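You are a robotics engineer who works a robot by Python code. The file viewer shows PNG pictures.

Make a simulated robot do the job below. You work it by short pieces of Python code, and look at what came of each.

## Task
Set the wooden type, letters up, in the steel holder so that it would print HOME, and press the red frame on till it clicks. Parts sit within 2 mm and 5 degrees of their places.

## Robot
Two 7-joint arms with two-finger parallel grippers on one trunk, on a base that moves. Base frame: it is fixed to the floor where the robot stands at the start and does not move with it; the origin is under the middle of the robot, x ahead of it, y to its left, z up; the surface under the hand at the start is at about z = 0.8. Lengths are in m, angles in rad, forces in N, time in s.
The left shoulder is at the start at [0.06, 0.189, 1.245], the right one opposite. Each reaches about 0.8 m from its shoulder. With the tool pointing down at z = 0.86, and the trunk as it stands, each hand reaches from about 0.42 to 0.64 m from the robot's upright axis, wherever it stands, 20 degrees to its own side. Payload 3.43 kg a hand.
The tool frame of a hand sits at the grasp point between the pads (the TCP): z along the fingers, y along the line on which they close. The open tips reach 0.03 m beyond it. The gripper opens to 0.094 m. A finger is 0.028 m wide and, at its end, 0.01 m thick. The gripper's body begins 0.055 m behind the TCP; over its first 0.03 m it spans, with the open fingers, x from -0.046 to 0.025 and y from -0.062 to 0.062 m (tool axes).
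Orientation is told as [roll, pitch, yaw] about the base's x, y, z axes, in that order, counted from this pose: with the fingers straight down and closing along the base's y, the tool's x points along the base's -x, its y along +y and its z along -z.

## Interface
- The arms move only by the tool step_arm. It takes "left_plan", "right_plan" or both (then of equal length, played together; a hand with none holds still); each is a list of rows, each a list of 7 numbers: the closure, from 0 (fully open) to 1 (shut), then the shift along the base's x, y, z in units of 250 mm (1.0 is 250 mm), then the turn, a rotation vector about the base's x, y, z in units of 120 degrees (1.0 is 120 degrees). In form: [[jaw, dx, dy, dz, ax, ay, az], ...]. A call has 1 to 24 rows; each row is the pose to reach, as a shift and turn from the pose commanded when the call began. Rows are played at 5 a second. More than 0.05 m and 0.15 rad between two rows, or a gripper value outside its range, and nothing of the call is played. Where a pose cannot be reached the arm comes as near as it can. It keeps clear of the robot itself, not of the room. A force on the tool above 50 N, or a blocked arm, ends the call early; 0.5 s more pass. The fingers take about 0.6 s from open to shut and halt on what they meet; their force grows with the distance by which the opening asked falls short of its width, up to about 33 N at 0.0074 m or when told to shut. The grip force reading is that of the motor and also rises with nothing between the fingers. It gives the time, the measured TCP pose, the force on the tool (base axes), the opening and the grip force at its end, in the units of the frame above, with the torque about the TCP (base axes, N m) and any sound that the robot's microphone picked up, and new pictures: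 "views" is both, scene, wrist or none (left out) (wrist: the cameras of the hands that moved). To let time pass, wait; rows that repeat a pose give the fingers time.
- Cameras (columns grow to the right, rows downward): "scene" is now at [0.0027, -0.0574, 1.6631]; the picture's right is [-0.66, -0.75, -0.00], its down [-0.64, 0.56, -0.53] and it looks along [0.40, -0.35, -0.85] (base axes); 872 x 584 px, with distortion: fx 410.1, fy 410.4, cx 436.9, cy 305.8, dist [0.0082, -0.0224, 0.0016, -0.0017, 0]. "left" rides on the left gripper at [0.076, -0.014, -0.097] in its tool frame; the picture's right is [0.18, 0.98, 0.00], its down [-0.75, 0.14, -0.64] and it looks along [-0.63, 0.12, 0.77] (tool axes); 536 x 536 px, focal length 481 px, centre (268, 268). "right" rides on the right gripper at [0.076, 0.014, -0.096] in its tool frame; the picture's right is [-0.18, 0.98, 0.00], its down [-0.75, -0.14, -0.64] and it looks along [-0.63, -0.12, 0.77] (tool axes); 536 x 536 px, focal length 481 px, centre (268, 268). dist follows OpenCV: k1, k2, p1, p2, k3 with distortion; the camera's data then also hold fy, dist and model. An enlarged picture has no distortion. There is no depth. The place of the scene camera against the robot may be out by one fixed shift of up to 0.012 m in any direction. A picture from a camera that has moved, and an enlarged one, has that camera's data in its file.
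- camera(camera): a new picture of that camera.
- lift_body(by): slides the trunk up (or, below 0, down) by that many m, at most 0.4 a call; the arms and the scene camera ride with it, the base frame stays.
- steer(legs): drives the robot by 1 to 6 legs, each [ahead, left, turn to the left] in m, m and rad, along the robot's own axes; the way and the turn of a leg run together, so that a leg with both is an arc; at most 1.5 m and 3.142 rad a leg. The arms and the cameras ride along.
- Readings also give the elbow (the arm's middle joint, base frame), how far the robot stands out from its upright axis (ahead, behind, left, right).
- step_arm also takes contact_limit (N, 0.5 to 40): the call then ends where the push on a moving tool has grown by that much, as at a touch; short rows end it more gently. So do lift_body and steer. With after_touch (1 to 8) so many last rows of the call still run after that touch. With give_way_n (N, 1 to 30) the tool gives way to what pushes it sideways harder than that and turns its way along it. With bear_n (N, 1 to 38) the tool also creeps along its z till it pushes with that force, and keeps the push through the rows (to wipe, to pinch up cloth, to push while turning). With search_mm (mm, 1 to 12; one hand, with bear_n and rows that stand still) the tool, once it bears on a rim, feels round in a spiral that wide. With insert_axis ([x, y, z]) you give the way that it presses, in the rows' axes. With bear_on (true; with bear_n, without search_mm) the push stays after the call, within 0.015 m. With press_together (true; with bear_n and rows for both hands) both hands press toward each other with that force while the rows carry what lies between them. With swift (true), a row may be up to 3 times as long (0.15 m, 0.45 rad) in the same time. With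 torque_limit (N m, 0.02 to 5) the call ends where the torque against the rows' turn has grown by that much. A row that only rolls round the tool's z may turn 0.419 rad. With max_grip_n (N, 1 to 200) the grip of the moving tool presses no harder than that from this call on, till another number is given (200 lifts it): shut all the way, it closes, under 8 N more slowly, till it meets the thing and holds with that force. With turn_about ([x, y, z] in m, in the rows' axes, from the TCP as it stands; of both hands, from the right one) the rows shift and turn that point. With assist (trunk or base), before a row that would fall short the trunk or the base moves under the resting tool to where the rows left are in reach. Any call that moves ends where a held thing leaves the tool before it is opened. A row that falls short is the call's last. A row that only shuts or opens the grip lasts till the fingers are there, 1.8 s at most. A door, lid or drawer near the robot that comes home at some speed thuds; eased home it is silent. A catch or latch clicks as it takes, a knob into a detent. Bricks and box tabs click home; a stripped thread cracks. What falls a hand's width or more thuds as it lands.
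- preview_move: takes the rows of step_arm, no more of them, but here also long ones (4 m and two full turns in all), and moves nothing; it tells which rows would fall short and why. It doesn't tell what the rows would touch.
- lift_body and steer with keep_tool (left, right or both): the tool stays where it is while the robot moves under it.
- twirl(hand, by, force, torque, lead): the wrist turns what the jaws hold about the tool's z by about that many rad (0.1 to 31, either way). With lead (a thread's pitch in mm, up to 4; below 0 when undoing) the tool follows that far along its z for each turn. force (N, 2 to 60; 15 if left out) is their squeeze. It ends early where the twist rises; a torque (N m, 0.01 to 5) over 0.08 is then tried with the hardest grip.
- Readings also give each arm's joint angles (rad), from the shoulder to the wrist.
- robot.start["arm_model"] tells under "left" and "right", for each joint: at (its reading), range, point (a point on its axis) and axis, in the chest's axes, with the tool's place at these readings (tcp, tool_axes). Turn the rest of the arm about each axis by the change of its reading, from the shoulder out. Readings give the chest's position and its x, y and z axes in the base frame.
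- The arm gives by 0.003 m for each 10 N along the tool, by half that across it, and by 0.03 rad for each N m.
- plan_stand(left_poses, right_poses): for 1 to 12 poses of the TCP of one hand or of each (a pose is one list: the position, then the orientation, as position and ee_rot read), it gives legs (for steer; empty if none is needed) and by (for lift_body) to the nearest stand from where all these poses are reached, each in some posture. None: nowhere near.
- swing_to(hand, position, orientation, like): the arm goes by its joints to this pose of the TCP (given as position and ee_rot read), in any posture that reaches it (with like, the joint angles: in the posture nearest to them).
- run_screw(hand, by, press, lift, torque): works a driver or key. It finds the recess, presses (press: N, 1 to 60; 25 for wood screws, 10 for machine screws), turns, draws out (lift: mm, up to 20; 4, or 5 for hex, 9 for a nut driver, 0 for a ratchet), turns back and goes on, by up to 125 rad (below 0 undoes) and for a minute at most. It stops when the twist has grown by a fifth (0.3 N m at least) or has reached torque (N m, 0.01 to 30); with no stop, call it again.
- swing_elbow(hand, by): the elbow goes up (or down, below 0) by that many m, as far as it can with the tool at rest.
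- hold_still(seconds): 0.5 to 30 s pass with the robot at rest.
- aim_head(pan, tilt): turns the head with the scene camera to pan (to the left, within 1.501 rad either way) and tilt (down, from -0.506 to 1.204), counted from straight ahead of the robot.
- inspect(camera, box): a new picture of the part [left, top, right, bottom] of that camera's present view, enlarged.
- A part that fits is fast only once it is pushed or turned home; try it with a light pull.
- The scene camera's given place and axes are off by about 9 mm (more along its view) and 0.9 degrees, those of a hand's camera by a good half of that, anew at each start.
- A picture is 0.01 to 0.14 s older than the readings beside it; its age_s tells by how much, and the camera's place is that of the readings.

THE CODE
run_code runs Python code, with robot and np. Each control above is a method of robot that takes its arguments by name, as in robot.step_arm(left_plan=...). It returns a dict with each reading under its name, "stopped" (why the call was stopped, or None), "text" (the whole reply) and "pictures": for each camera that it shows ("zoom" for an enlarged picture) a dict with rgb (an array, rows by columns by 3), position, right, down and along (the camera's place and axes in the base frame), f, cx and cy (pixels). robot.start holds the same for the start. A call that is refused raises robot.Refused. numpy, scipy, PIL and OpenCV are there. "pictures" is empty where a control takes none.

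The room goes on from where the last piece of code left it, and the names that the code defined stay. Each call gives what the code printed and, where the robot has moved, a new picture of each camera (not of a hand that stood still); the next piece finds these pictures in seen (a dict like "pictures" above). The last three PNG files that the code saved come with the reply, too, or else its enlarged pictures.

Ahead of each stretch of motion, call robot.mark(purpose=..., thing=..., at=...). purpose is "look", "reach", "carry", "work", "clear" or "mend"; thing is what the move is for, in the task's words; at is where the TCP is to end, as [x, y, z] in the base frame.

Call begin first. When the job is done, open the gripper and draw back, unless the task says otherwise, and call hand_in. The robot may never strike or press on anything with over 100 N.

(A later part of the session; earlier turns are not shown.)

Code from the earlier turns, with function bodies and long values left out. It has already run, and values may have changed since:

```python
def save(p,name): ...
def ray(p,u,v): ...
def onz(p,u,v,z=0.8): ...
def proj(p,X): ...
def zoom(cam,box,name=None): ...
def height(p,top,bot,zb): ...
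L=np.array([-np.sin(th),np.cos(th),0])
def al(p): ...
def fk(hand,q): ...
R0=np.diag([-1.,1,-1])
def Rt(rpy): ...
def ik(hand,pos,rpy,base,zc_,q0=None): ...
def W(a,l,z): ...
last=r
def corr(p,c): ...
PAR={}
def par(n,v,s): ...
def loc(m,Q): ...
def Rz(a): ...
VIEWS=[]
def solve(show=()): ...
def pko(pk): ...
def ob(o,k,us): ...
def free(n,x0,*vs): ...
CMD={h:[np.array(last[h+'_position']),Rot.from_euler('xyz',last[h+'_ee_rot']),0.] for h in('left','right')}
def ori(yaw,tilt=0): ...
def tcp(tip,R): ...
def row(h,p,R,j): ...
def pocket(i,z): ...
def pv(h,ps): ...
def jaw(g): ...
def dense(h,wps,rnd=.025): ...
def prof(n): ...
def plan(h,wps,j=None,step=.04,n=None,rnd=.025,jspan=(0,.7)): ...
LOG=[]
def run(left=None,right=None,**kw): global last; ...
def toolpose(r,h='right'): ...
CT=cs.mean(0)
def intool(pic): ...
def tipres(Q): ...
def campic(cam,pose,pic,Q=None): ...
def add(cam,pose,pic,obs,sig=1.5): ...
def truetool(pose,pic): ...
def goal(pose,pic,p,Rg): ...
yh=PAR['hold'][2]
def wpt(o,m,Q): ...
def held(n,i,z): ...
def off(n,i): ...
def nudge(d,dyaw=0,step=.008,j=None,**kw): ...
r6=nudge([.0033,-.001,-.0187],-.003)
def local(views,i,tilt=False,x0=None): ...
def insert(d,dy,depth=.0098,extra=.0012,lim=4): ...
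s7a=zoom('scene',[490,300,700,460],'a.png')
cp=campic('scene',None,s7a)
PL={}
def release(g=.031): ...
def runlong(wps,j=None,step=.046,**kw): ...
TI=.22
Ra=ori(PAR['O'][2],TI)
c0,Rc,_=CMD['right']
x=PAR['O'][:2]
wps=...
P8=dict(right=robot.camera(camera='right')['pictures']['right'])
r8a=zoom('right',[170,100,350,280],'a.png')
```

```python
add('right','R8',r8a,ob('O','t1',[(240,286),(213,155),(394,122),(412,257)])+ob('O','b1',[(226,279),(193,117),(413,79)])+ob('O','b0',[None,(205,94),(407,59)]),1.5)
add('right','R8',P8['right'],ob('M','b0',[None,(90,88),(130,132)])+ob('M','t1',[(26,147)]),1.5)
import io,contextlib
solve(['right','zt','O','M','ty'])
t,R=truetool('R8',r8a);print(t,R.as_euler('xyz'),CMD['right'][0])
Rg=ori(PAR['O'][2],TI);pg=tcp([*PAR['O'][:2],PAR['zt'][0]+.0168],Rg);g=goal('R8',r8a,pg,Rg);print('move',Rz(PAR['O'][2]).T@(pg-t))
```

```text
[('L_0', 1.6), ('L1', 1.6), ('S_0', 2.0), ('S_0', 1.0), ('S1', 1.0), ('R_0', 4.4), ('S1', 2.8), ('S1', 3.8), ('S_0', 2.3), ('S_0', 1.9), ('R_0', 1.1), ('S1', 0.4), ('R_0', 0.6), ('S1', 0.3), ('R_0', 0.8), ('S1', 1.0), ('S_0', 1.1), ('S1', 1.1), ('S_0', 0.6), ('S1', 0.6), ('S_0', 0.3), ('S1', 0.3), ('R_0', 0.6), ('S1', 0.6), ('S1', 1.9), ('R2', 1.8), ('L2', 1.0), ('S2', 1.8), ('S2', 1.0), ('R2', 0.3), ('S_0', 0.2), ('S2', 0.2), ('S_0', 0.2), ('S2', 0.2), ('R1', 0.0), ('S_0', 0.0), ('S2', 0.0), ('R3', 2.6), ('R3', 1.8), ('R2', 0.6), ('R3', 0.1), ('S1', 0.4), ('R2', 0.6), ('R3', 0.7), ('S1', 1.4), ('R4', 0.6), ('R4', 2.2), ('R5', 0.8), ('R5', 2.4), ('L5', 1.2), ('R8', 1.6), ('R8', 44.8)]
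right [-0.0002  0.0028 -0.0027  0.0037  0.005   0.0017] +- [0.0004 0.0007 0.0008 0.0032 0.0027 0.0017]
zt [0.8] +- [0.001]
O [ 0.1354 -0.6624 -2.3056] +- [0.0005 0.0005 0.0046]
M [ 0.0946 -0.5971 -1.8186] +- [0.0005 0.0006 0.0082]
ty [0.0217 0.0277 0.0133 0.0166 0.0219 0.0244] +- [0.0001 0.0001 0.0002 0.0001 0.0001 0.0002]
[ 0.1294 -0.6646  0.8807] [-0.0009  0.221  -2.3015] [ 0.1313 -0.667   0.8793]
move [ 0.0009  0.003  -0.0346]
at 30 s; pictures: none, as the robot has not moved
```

```python
VIEWS.pop()
add('right','R8',P8['right'],ob('M','b0',[None,None,(90,88),(130,132)])+ob('M','t1',[None,(26,147)]),1.5)
def qsolve(show=()):
    b=io.StringIO()
    with contextlib.redirect_stdout(b): solve(show)
    ls=b.getvalue().split('\n');print(ls[0][-110:]);print('\n'.join(ls[1:]))
qsolve(['right','zt','O','M'])
t,R=truetool('R8',r8a)
Rg=ori(PAR['O'][2],TI);pg=tcp([*PAR['O'][:2],PAR['zt'][0]+.0172],Rg);g=goal('R8',r8a,pg,Rg);print('move',Rz(PAR['O'][2]).T@(pg-t))
def down(g,lim=5):
    return run(right=plan('right',[(g[0]+[0,0,.016],g[1]),g],step=.009,rnd=.003))
r9=down(g)
r9a=zoom('right',[170,100,350,280],'a.png')
s9=zoom('scene',[575,375,650,425],'b.png')
```

```text
0.7), ('S1', 1.4), ('R4', 0.6), ('R4', 2.0), ('R5', 0.8), ('R5', 2.1), ('L5', 1.2), ('R8', 2.2), ('R8', 1.0)]
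right [-0.0005  0.0024 -0.0028  0.0013  0.0069  0.003 ] +- [0.0004 0.0006 0.0008 0.0032 0.0027 0.0016]
zt [0.8005] +- [0.001]
O [ 0.1356 -0.6623 -2.3081] +- [0.0005 0.0005 0.0044]
M [ 0.0946 -0.597  -1.8051] +- [0.0005 0.0005 0.0076]

move [ 0.0009  0.0031 -0.0336]
right pos [ 0.1327 -0.6681  0.848 ] err mm [-0.2   1.67  2.29] rot [-0.002, 0.223, -2.313] F [-0.3, -0.1, 0.0] T [0.01, -0.01, 0.0] gap 0.0307 0.0 q [1.927, 0.85, 0.787, 1.267, 0.346, 0.431, 0.375]
chest [-0.0003, -0.1703, 1.2444] stops so far: 1
at 31 s; pictures: scene, right, a.png, b.png
```

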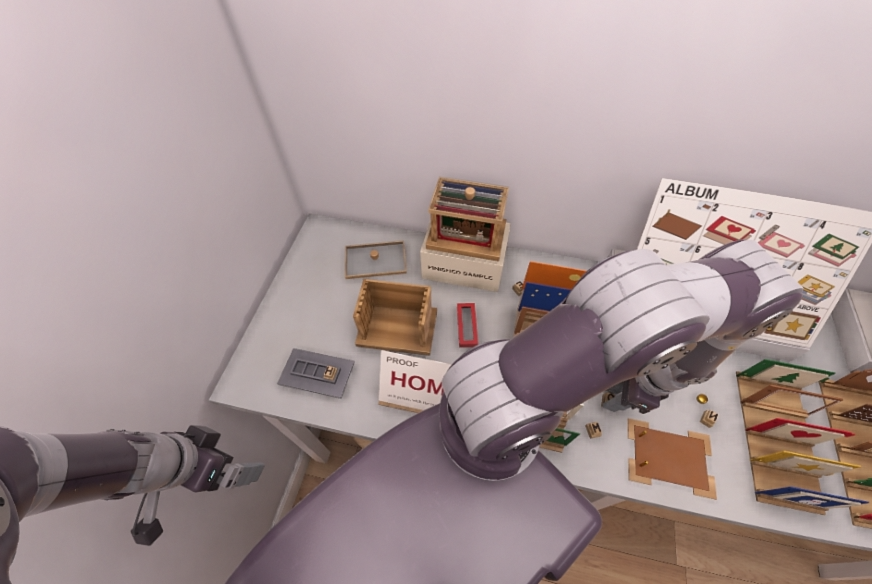

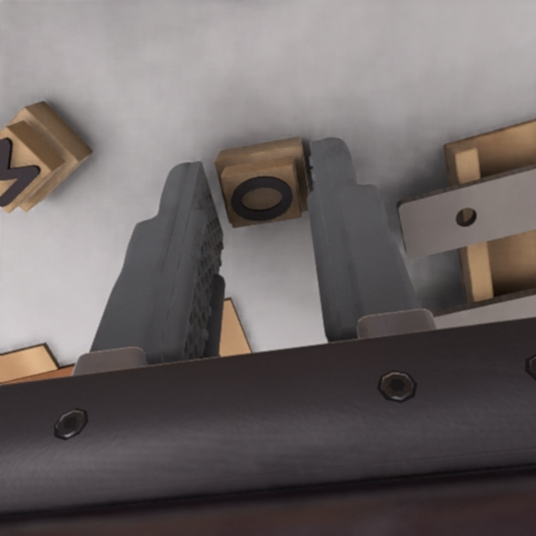

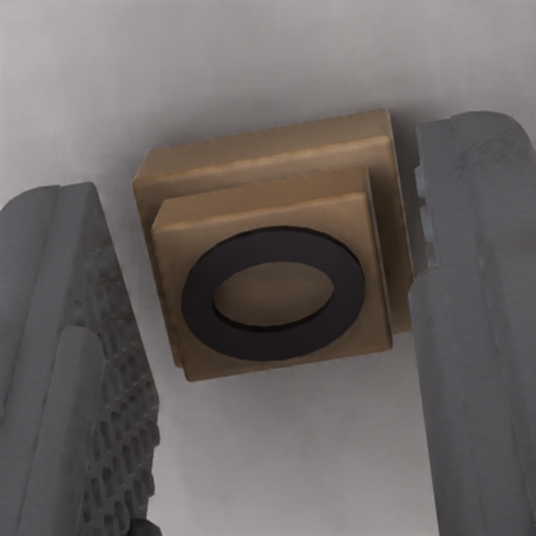

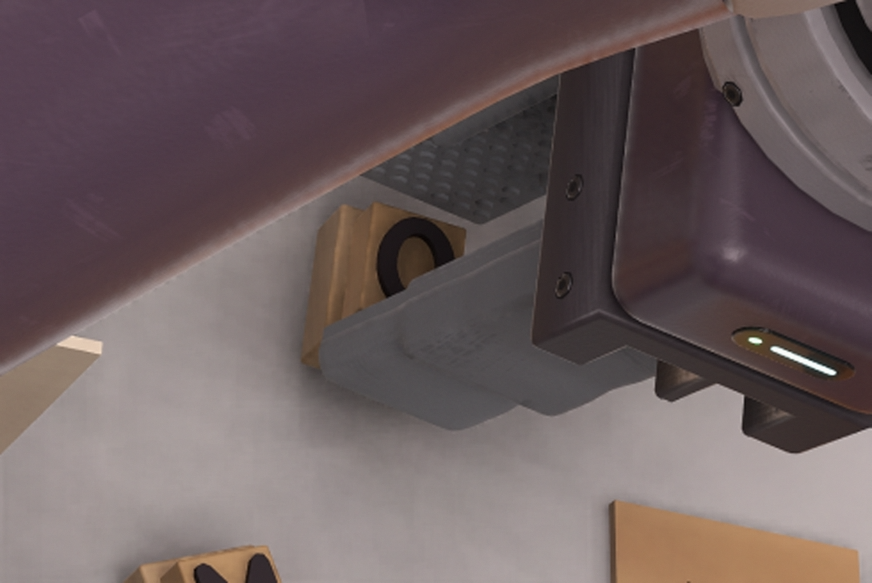

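```python
add('right','R9',r9a,ob('O','t1',[(187,383),(151,228),(367,191),(393,349)])+ob('O','b1',[(176,367),(132,180),(392,134)])+ob('O','b0',[None,(152,149),(388,108)]),1.5)
add('right','R9',seen['right'],ob('M','b0',[None,None,(44,100),(93,152)]),1.5)
qsolve(['right','zt','O','M','ty'])
def tiprel(pose,pic,n):
    t,R=truetool(pose,pic);print('tip rel',n,(Rz(PAR[n][2]).T@(t-R.apply([0,0,.03])-np.r_[PAR[n][:2],PAR['zt']])*1e3).round(2),R.as_euler('xyz')-[0,0,PAR[n][2]])
tiprel('R9',r9a,'O')
```

```text
0.6), ('R4', 2.2), ('R5', 0.8), ('R5', 2.3), ('L5', 1.2), ('R8', 1.9), ('R8', 1.0), ('R9', 4.2), ('R9', 0.5)]
right [-0.0002  0.0025 -0.0028  0.0018  0.0054  0.0025] +- [0.0004 0.0006 0.0008 0.003  0.0025 0.0016]
zt [0.8003] +- [0.001]
O [ 0.1357 -0.6623 -2.3097] +- [0.0004 0.0005 0.0033]
M [ 0.0947 -0.597  -1.806 ] +- [0.0004 0.0005 0.0072]
ty [0.0217 0.0277 0.0132 0.0167 0.0218 0.0243] +- [0.0001 0.0001 0.0002 0.0001 0.0001 0.0002]

tip rel O [ 0.17  0.15 18.47] [-0.0011  0.2228 -0.0009]
at 31 s; pictures: none, as the robot has not moved
```

```python
def grip(dp=(0,0,0),g=.021):
    p,R,j=CMD['right'];p=p+np.array(dp);return run(right=[row('right',p,R,j),row('right',p,R,jaw(g)),row('right',p,R,1.)])
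r10=grip([0,0,-.0013])
r10a=zoom('right',[170,100,350,280],'a.png')
```

```text
right pos [ 0.1322 -0.6682  0.8473] err mm [-0.7   1.57  2.89] rot [-0.001, 0.217, -2.311] F [0.7, -0.5, -0.2] T [0.01, -0.01, -0.03] gap 0.0209 32.5 q [1.925, 0.85, 0.789, 1.267, 0.346, 0.422, 0.377]
chest [-0.0002, -0.1703, 1.2444] stops so far: 1
at 32 s; pictures: scene, right, a.png
```

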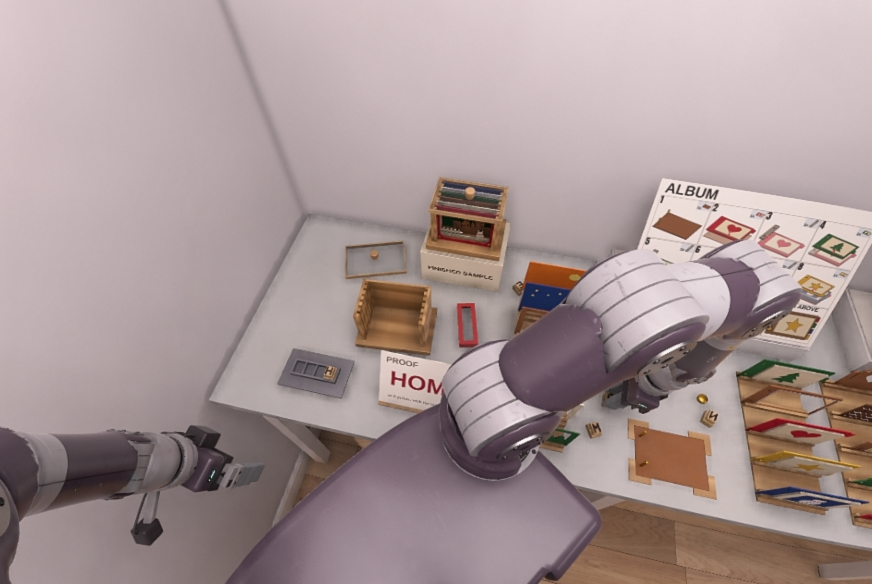

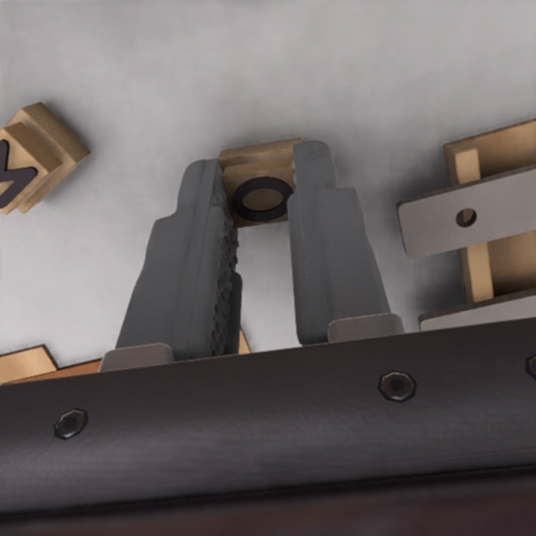

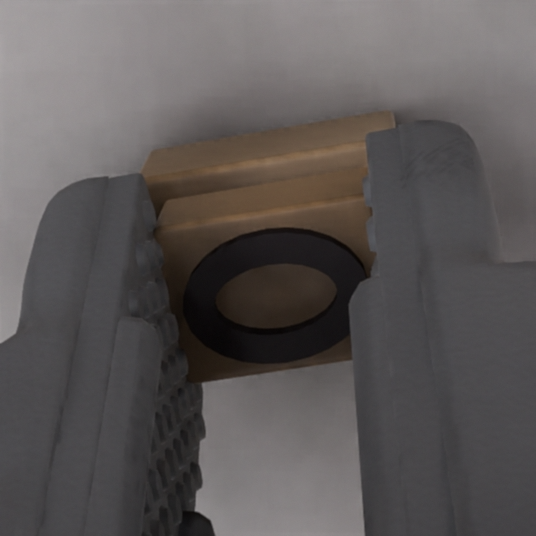

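```python
yh=PAR['hold'][2]
c6=[c for r_,c in LOG if r_ is r6][0]['right'][0]
BIAS=c6+Rz(yh)@[-.00062,-.00024,0]-pocket(0,0);BIAS[2]=c6[2]-.0022-.046;print(BIAS)
def carry(i,tilt,hh,above=.006,first=None):
    c0,Rc,_=CMD['right'];Rb=ori(yh,tilt);end=tcp(pocket(i,hh+above)+BIAS,Rb)
    wps=first+[(tcp(W(.47,.07,.99),Rb),Rb),(np.r_[end[:2],.96],Rb),(end,Rb)]
    robot.mark(purpose="carry",thing="wooden type "+"HOME"[i],at=[float(v) for v in end-[0,0,above+.01]])
    return runlong(wps)
c0,Rc,_=CMD['right']
r11=carry(1,.219,.0176,first=[(np.r_[c0[:2]-.004*L[:2],.99],Rc),(W(.52,-.425,1.05),Rc),(W(.56,-.2,1.055),ori(-2.25,.22))])
r11a=zoom('right',[170,60,350,240],'a.png')
l11=zoom('left',[190,215,290,315],'b.png')
```

```text
[-0.0014 -0.0031  0.8181]
rows 22
every row is in reach
right pos [ 0.4404 -0.115   0.8728] err mm [0.77 0.94 1.82] rot [-0.001, 0.218, -2.198] F [0.5, 0.1, -0.6] T [0.02, 0.01, 0.0] gap 0.0209 32.1 q [-0.218, 0.606, 1.014, 1.281, 1.164, 0.093, 1.581]
chest [0.001, -0.167, 1.2401] stops so far: 1
at 38 s; pictures: scene, right, a.png, b.png
```

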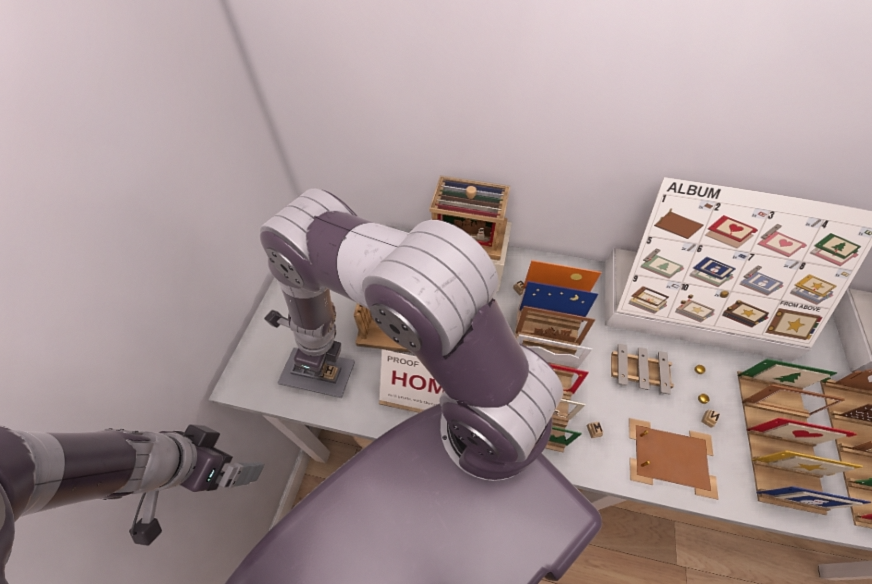

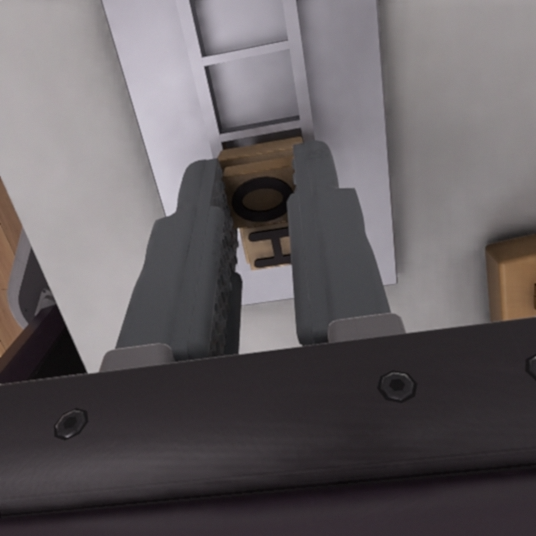

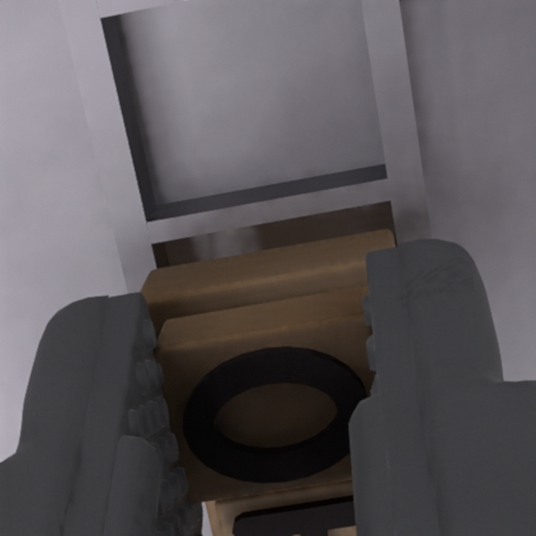

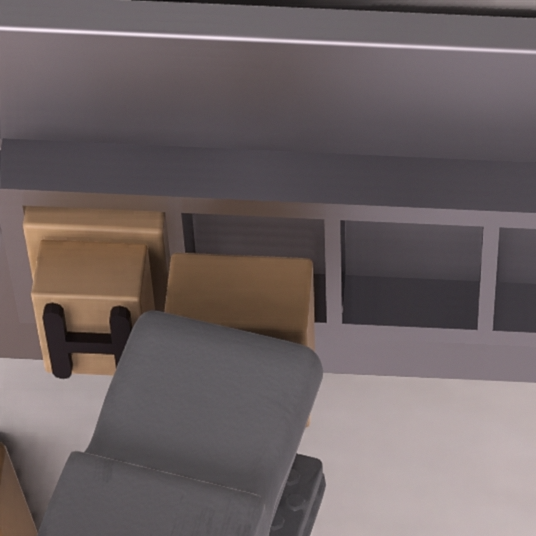

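```python
d,dy=local([('right',[(r11a,pko([[],[None,(151,244),(391,200)],[(146,222),(100,18),(361,-27),(387,178)]])[:4]+pko([[],[],[None,None,None,(387,178)]])+ob('p','b0',[None,(153,270),(391,229)])),(seen['right'],pko([[],[],[None,None,(290,49)],[(201,57),None,None,(288,40)]]))]),
 ('left',[(l11,pko([[],[(181,212),(324,219),(327,323)],[(341,219),(484,225),(477,329),(342,324)]])+ob('p','b0',[(172,253),(314,259)]))])],1)
```

```text
offset mm [1.04 0.16 7.59] yaw -0.33 tilt [ 0.01 -0.06] maxres 3.3
at 38 s; pictures: none, as the robot has not moved
```

```python
r12=nudge([-d[0],-d[1],-(d[2]-.002)],-dy*.6,step=.004)
r12a=zoom('right',[170,60,350,240],'a.png')
l12=zoom('left',[190,215,290,315],'b.png')
```

```text
right pos [ 0.441  -0.1134  0.8675] err mm [0.89 1.6  2.1 ] rot [-0.001, 0.218, -2.198] F [-1.1, 0.5, -0.7] T [0.01, -0.02, 0.03] gap 0.0209 32.3 q [-0.223, 0.623, 1.021, 1.258, 1.169, 0.091, 1.581]
chest [0.0011, -0.167, 1.2401] stops so far: 1
at 39 s; pictures: scene, right, a.png, b.png
```

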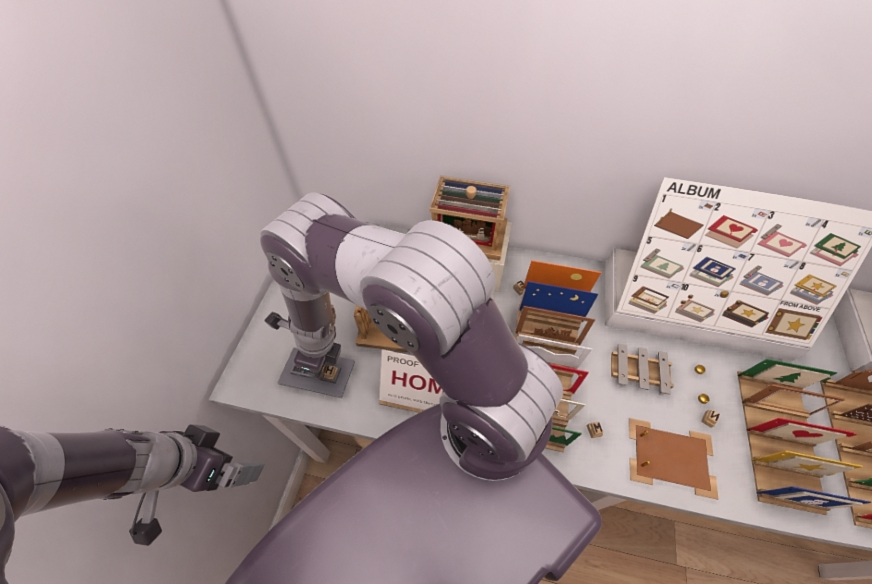

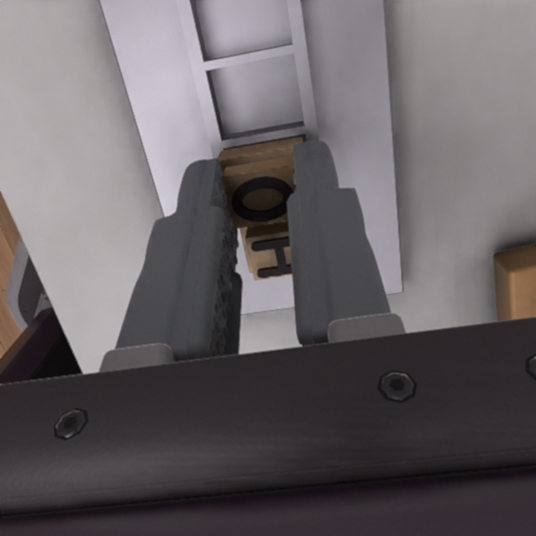

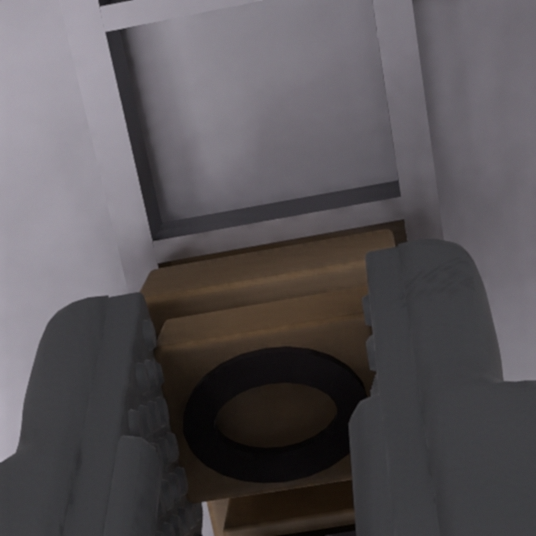

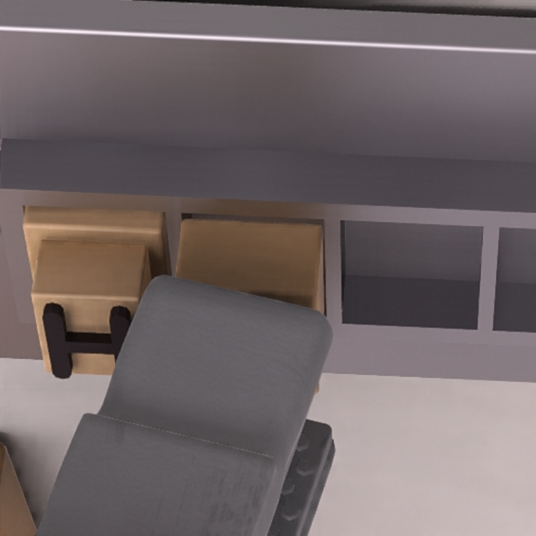

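```python
d,dy=local([('right',[(r12a,pko([[],[None,(158,264),(405,219)],[(152,241),(105,31),None,(401,196)],[(99,6)]])+ob('p','b0',[None,(152,270),(393,229)])),(seen['right'],pko([[],[],[None,None,(294.5,53.5)],[None,None,None,(293,44.5)]]))]),
 ('left',[(l12,pko([[],[(181,212),(324,219)],[(341,219),(484,225),(477,329),(342,324)]])+ob('p','b0',[(182,219),(322,224)]))])],1)
```

```text
offset mm [-0.05 -1.    1.68] yaw -0.22 tilt [ 0.01 -0.09] maxres 2.4
at 39 s; pictures: none, as the robot has not moved
```

```python
r13=nudge([0,.0009,-.0005],0,step=.004)
r13a=zoom('right',[170,60,350,240],'a.png')
l13=zoom('left',[190,215,290,315],'b.png')
```

```text
right pos [ 0.4391 -0.1139  0.8667] err mm [-1.74  1.63  1.8 ] rot [-0.001, 0.218, -2.198] F [-0.1, -0.1, -0.3] T [0.03, 0.01, 0.0] gap 0.0209 32.3 q [-0.222, 0.625, 1.025, 1.253, 1.169, 0.093, 1.578]
chest [0.0011, -0.167, 1.2401] stops so far: 1
at 39 s; pictures: scene, a.png, b.png
```

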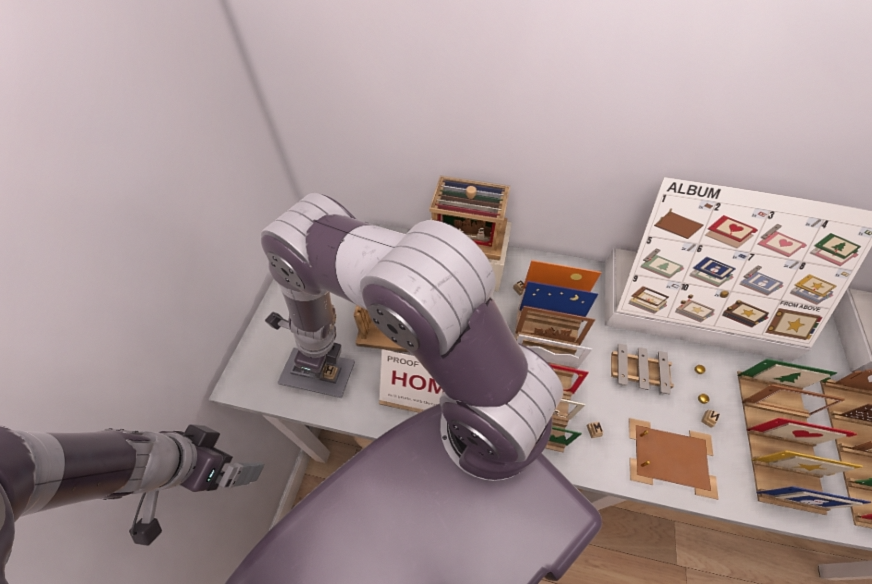

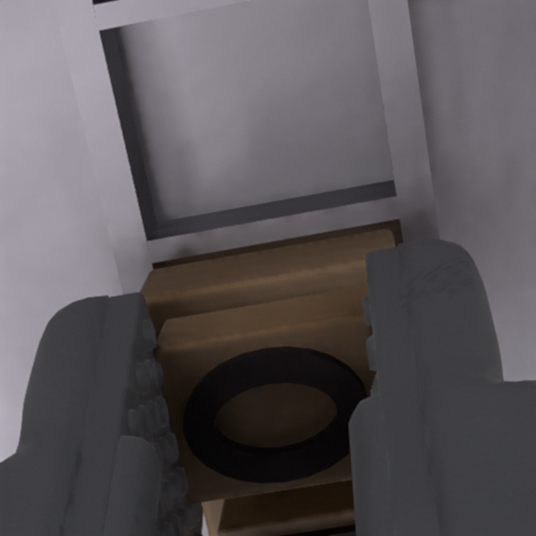

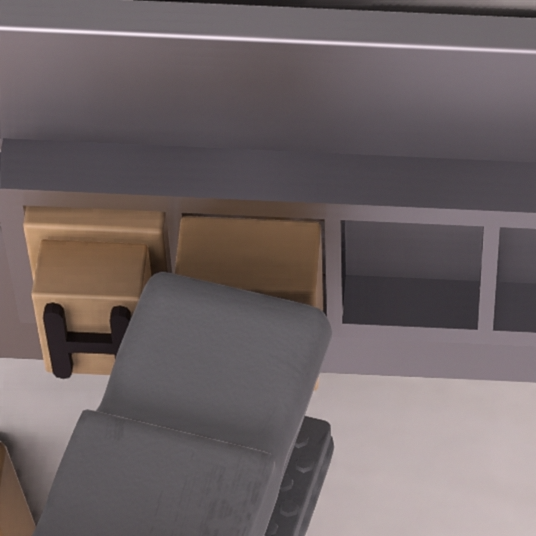

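```python
d,dy=local([('right',[(r13a,pko([[],[None,(152,264),(401,218)],[(146,240),(99,30),None,(396,196)],[(93,5)]])+ob('p','b0',[None,(152,270),(393,229)]))]),
 ('left',[(l13,pko([[],[(181,212),(324,219)],[(341,219),(484,225),(477,329),(342,324)]])+ob('p','b0',[(181,215),(321,220)]))])],1)
cbefore=list(CMD['right'])
r14=insert(d,0)
r14a=zoom('right',[170,60,350,240],'a.png')
l14=zoom('left',[190,215,290,315],'b.png')
```

```text
offset mm [ 0.26 -0.55  0.56] yaw -0.26 tilt [ 0.01 -0.09] maxres 1.3
right pos [ 0.4407 -0.1137  0.8658] err mm [0. 0. 0.] rot [-0.001, 0.218, -2.198] F [0.5, 0.8, 1.0] T [0.02, 0.02, 0.01] gap 0.0209 32.5 q [-0.216, 0.632, 1.025, 1.246, 1.168, 0.094, 1.574]
chest [0.001, -0.167, 1.2401] stops so far: 1
stopped in row 4 (right hand): the force on the tool changed by as much as was asked; the commanded pose now lies on the row's line, as far along as the tool got
went down mm 0.9000000000000119 expected 10.361892167360491
at 40 s; pictures: scene, a.png, b.png
```

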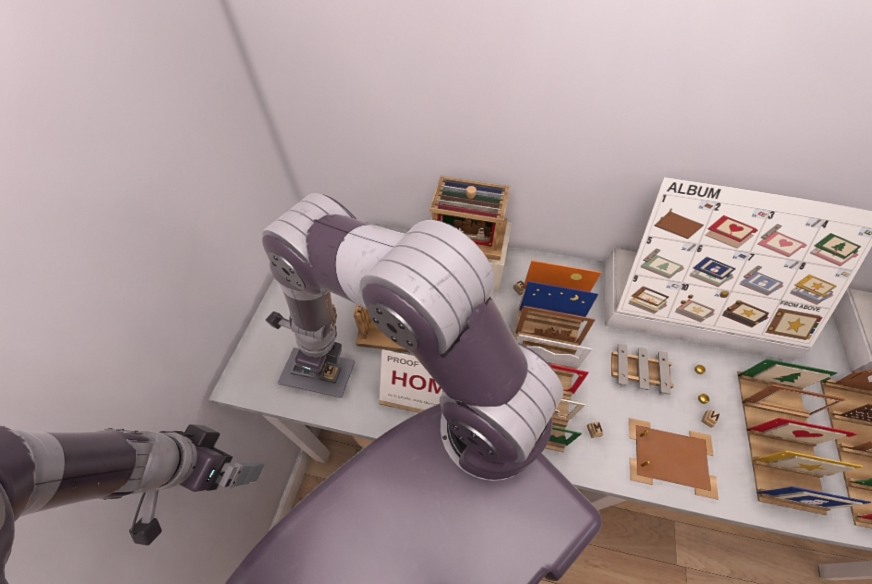

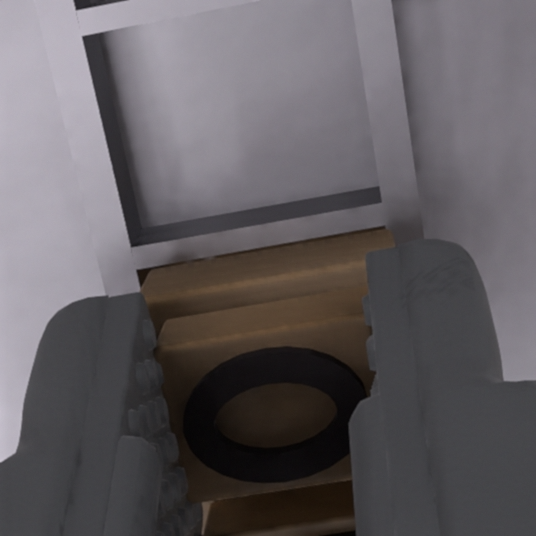

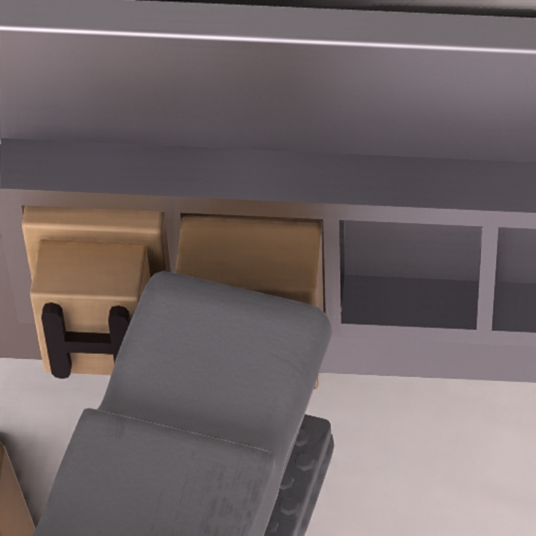

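```python
d,dy=local([('right',[(r14a,pko([[],[None,(136,270),(387,224)],[(130,247),(81,36),None,(383,202)],[(76,10)]])+ob('p','b0',[None,(152,270),(393,229)]))]),
 ('left',[(l14,pko([[],[(180,212),(323,219)],[(340,219),(483,225),(476,329),(341,324)]])+ob('p','b0',[(181,215),(321,220)]))])],1)
Rh=Rz(yh);p,R,_=CMD['right'];z0=last['right_position'][2]
rows=[row('right',p+Rh@[-d[0]*f,-d[1]*f,0],R,1.) for f in (.35,.7,1,1,1,1,1,1,1)]
r15=run(right=rows,bear_n=3,insert_axis=[0,0,-1]);print((z0-r15['right_position'][2])*1e3)
r15a=zoom('right',[170,60,350,240],'a.png')
l15=zoom('left',[190,215,290,315],'b.png')
```

```text
offset mm [ 0.18  1.14 -0.75] yaw -0.15 tilt [ 0.01 -0.09] maxres 1.9
right pos [ 0.44   -0.1129  0.8582] err mm [0. 0. 0.] rot [-0.001, 0.216, -2.198] F [-0.3, -0.3, -0.6] T [-0.04, 0.02, -0.01] gap 0.0209 31.9 q [-0.222, 0.648, 1.04, 1.215, 1.176, 0.091, 1.571]
chest [0.0011, -0.1671, 1.2401] stops so far: 1
7.600000000000051
at 43 s; pictures: scene, right, a.png, b.png
```

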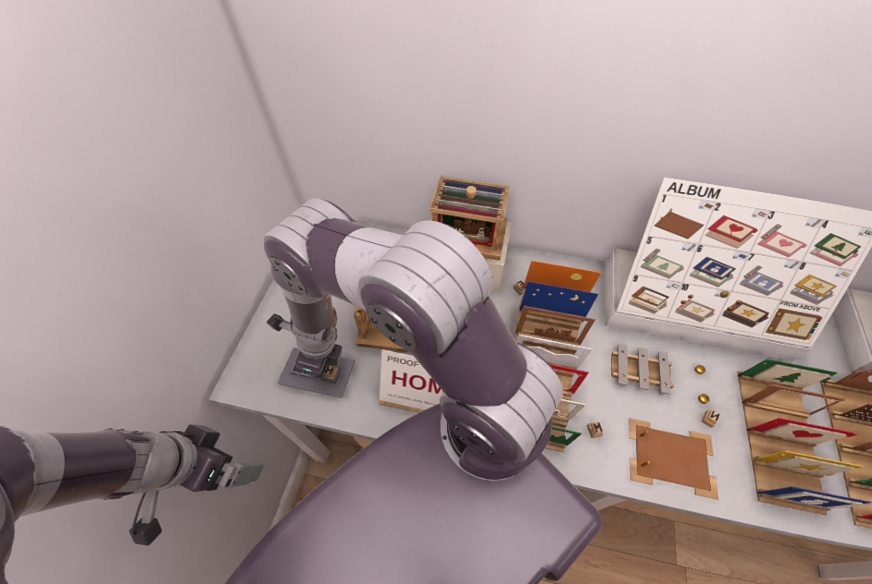

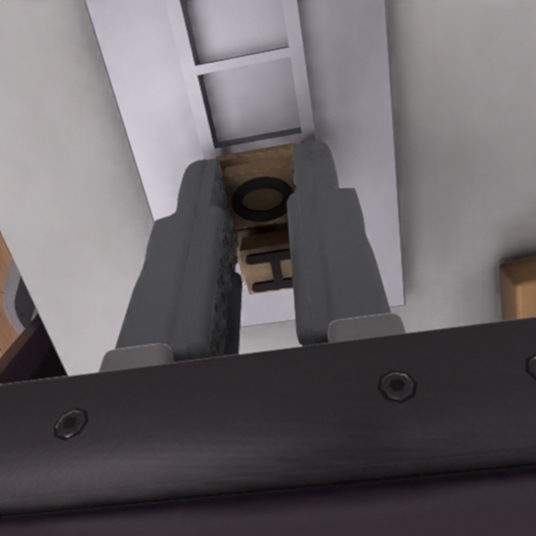

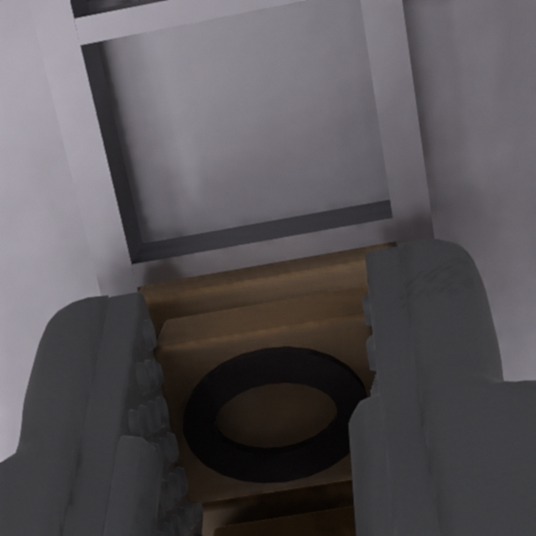

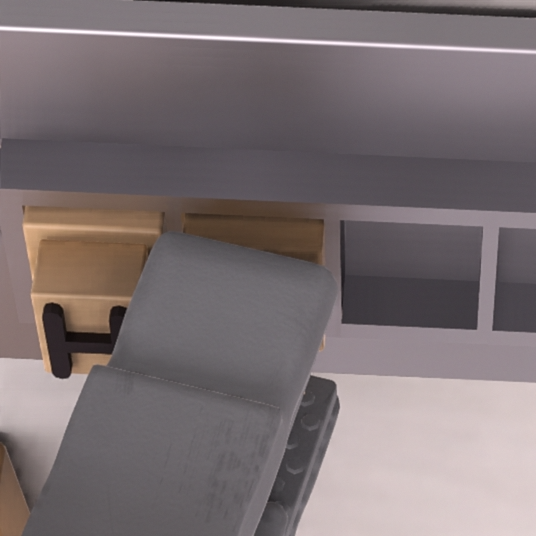

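```python
p,R,_=CMD['right']
r16=run(right=[row('right',p-[0,0,z],R,1.) for z in(.0015,.003)],contact_limit=4)
print('down',(z0-r16['right_position'][2])*1e3)
assert z0-r16['right_position'][2]>.0085
CMD['right'][0]=np.array(r16['right_position'])-[0,.0015,.0018];CMD['right'][1]=cbefore[1]
robot.mark(purpose="clear",thing="wooden type O",at=[float(v) for v in pocket(1,.96)])
release()
Ra=ori(PAR['M'][2],TI);c0,Rc,_=CMD['right'];x=PAR['M'][:2]+np.array([.0015,-.0025])
wps=[(np.r_[c0[:2],.96],Rc),(W(.48,.06,1.02),Rc),(W(.56,-.2,1.05),ori(-2.1,TI)),(tcp(W(.48,-.41,1.005),Ra),ori(-1.9,TI)),(tcp([*x,.95],Ra),Ra),(tcp([*x,.842],Ra),Ra)]
robot.mark(purpose="reach",thing="wooden type M",at=[float(v) for v in tcp([*x,.818],Ra)])
r17=runlong(wps)
r17a=zoom('right',[170,100,350,280],'a.png')
l17=zoom('left',[180,185,330,335],'c.png')
```

```text
right pos [ 0.4408 -0.1125  0.8574] err mm [0. 0. 0.] rot [0.003, 0.217, -2.195] F [0.0, -0.8, -0.5] T [-0.03, -0.03, 0.01] gap 0.0209 32.5 q [-0.222, 0.648, 1.056, 1.199, 1.18, 0.091, 1.567]
chest [0.0012, -0.1671, 1.2401] stops so far: 1
stopped in row 2 (right hand): the force on the tool changed by as much as was asked; the commanded pose now lies on the row's line, as far along as the tool got
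down 8.399999999999963
Traceback (most recent call last):
  File "code42", line 5, in <module>
    assert z0-r16['right_position'][2]>.0085
           ^^^^^^^^^^^^^^^^^^^^^^^^^^^^^^^^^
AssertionError
at 44 s; pictures: scene
```

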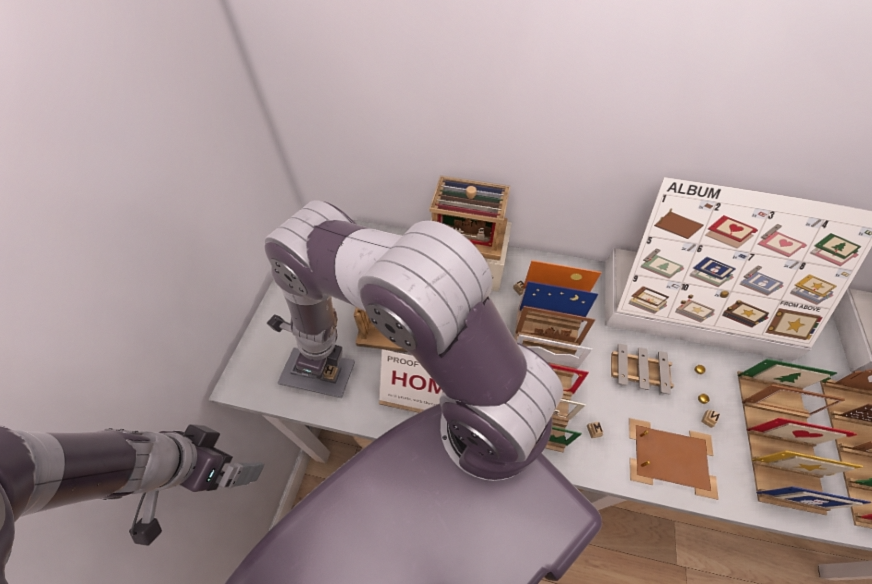

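```python
l16=zoom('left',[185,230,275,320],'a.png')
s16=zoom('scene',[290,345,360,392],'b.png')
```

```text
at 44 s; pictures: a.png, b.png
```

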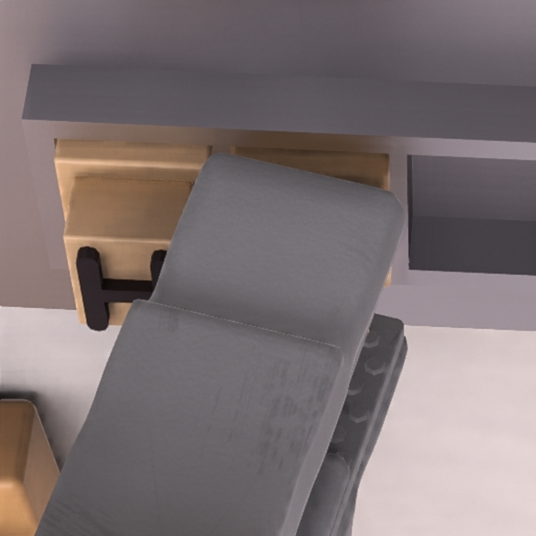

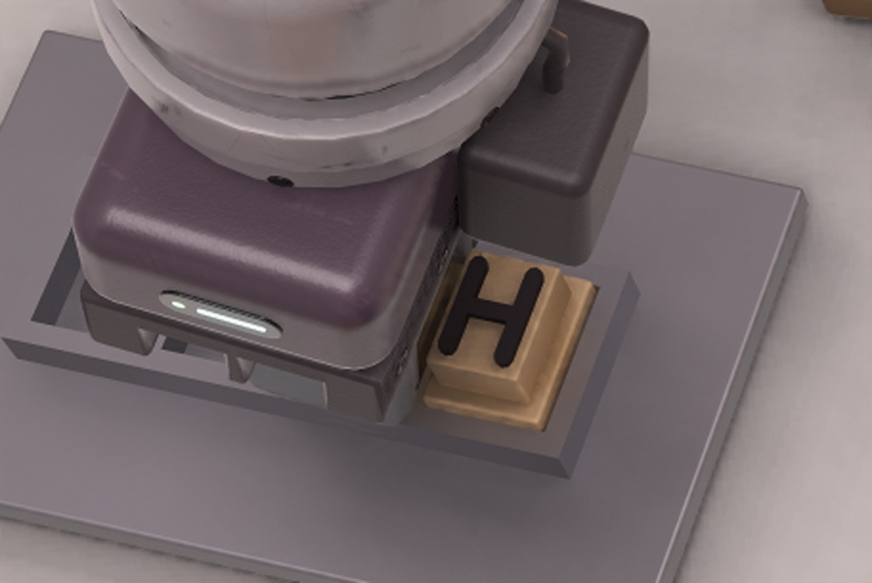

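```python
CMD['right'][0]=np.array(r16['right_position'])-[0,.0015,.0018];CMD['right'][1]=cbefore[1]
robot.mark(purpose="clear",thing="wooden type O",at=[float(v) for v in pocket(1,.96)])
release()
Ra=ori(PAR['M'][2],TI);c0,Rc,_=CMD['right'];x=PAR['M'][:2]+np.array([.0012,-.0022])
wps=[(np.r_[c0[:2],.96],Rc),(W(.48,.06,1.02),Rc),(W(.56,-.2,1.05),ori(-2.1,TI)),(tcp(W(.48,-.41,1.005),Ra),ori(-1.9,TI)),(tcp([*x,.95],Ra),Ra),(tcp([*x,.838],Ra),Ra)]
robot.mark(purpose="reach",thing="wooden type M",at=[float(v) for v in tcp([*x,.818],Ra)])
r17=runlong(wps)
r17a=zoom('right',[170,100,350,280],'a.png')
l17=zoom('left',[180,185,330,335],'c.png')
```

```text
right pos [ 0.4401 -0.1133  0.856 ] err mm [-0.7  0.7  0.4] rot [0.001, 0.219, -2.186] F [-0.1, -0.2, -0.4] T [0.02, 0.0, 0.0] gap 0.0309 0.1 q [-0.22, 0.654, 1.049, 1.199, 1.175, 0.093, 1.564]
chest [0.0011, -0.1671, 1.2401] stops so far: 1
rows 22
every row is in reach
right pos [ 0.0944 -0.604   0.868 ] err mm [0.01 1.56 0.72] rot [-0.002, 0.221, -1.805] F [-0.1, 0.0, -0.4] T [-0.03, -0.03, -0.01] gap 0.0309 0.1 q [1.993, 0.681, 0.857, 1.506, 0.091, 0.316, 0.042]
chest [-0.0009, -0.1691, 1.2403] stops so far: 1
at 50 s; pictures: scene, right, a.png, c.png
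```

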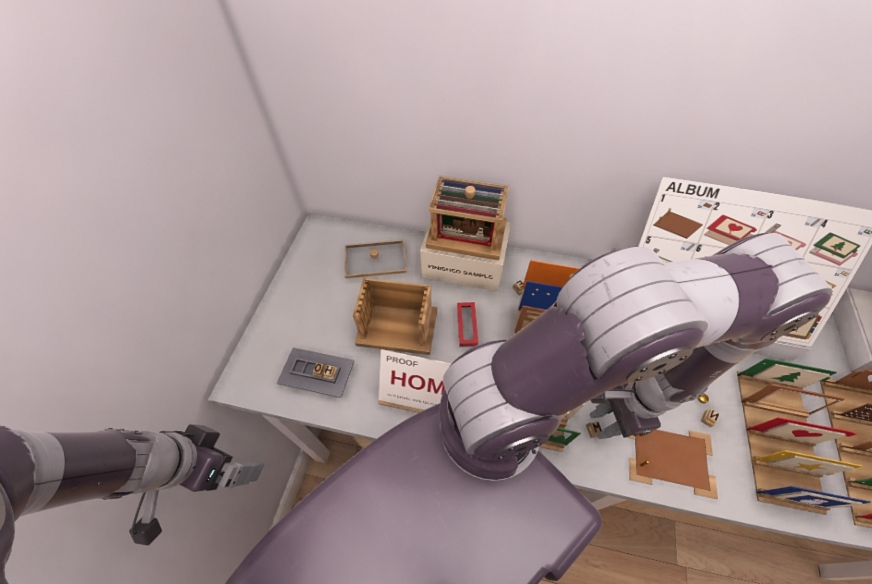

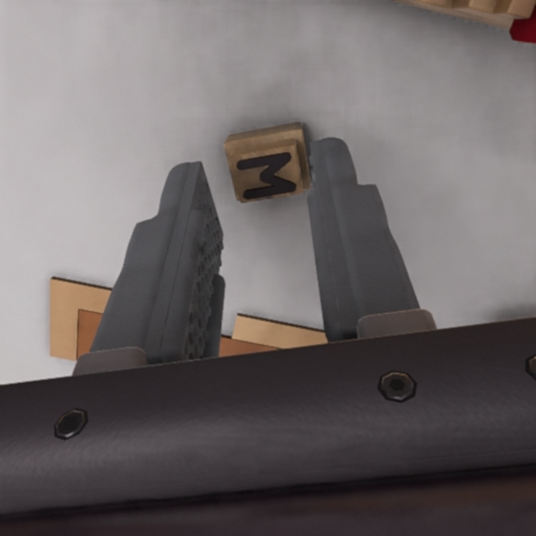

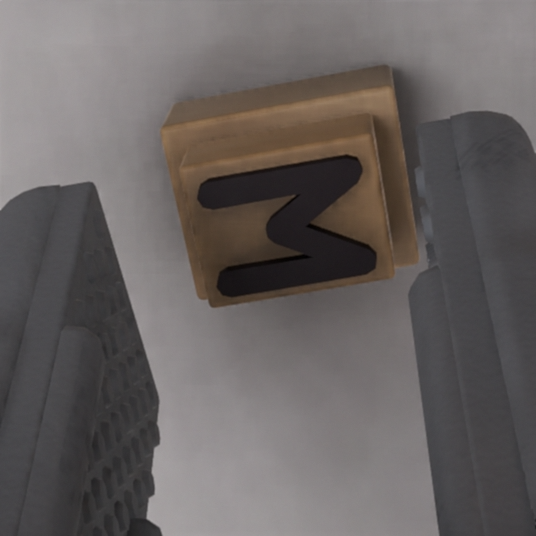

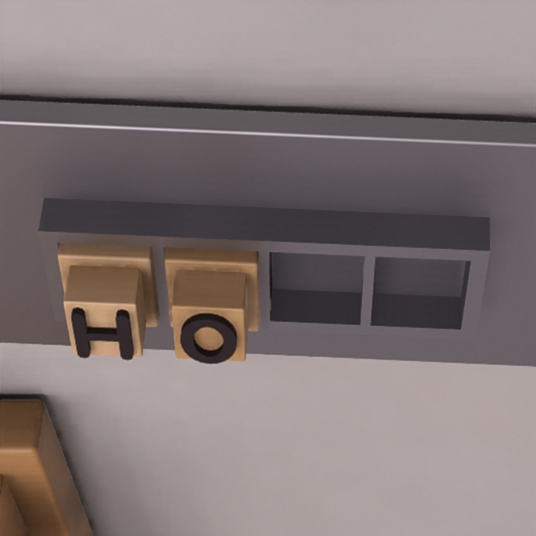

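```python
add('right','R17',r17a,ob('M','t1',[(210,308),(178,168),(375,133),(395,277)])+ob('M','b1',[(197,299),(160,128),(394,85),(419,263)])+ob('M','b0',[None,(176,103),(389,63)]),1.5)
qsolve(['right','zt','M']);tiprel('R17',r17a,'M')
Rg=ori(PAR['M'][2],TI);pg=tcp([*PAR['M'][:2],PAR['zt'][0]+.0172],Rg)+Rg.apply([-.0004,0,0]);g=goal('R17',r17a,pg,Rg)
assert np.linalg.norm((g[0]-CMD['right'][0])[:2])<.004
pr=plan('right',[(g[0]+[0,0,.012],g[1]),g],step=.008,rnd=.003);pr+=[[jaw(.021)]+pr[-1][1:],[1.]+pr[-1][1:]]
r18=run(right=pr)
r18a=zoom('right',[170,100,350,280],'a.png')
```

```text
2.3), ('R5', 0.8), ('R5', 2.4), ('L5', 1.2), ('R8', 1.9), ('R8', 1.1), ('R9', 4.2), ('R9', 0.5), ('R17', 2.9)]
right [-0.0002  0.0025 -0.0027  0.0017  0.0053  0.0024] +- [0.0004 0.0006 0.0008 0.0029 0.0024 0.0016]
zt [0.8005] +- [0.001]
M [ 0.0946 -0.5971 -1.8056] +- [0.0004 0.0005 0.0039]

tip rel M [ 0.86 -0.69 39.13] [-0.0006  0.2189 -0.0004]
right pos [ 0.0946 -0.6042  0.8479] err mm [-0.73  0.33  2.48] rot [-0.002, 0.222, -1.804] F [-0.2, -0.1, 1.3] T [0.02, 0.0, -0.02] gap 0.0208 32.7 q [1.99, 0.756, 0.86, 1.452, 0.099, 0.297, 0.038]
chest [-0.0009, -0.1693, 1.2403] stops so far: 1
at 53 s; pictures: scene, right, a.png
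```

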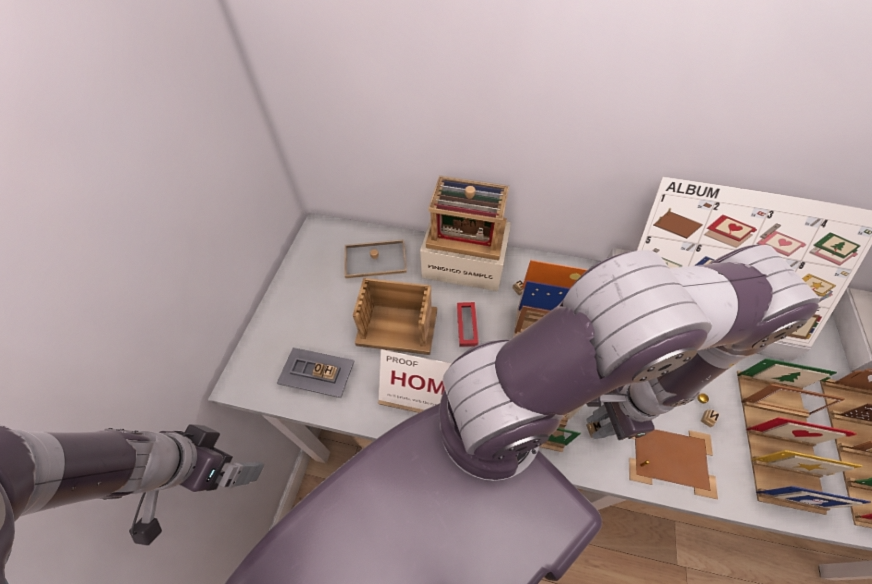

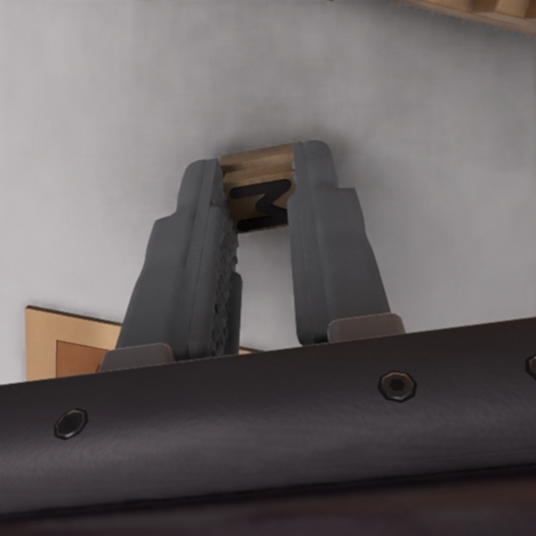

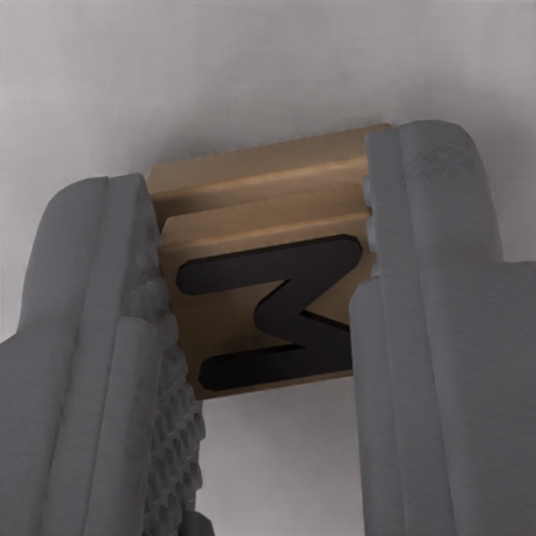

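```python
BIAS0=BIAS.copy();BIAS=BIAS0+Rz(yh)@[-.0025,0,0]
c0,Rc,_=CMD['right']
r19=carry(2,.221,.0178,above=.002,first=[(np.r_[c0[:2]-.004*L[:2],.99],Rc),(W(.47,-.415,1.05),ori(-1.9,.22)),(W(.56,-.2,1.055),ori(-2.1,.22))])
r19a=zoom('right',[170,60,350,240],'a.png')
l19=zoom('left',[220,215,320,315],'b.png')
```

```text
rows 23
every row is in reach
right pos [ 0.4566 -0.0929  0.8692] err mm [0.89 0.75 2.03] rot [0.0, 0.224, -2.193] F [-0.1, -0.4, -0.7] T [0.0, -0.02, -0.01] gap 0.0208 31.8 q [-0.246, 0.761, 0.782, 1.351, 1.126, 0.091, 1.642]
chest [0.0011, -0.1681, 1.2389] stops so far: 1
at 58 s; pictures: scene, right, a.png, b.png
```

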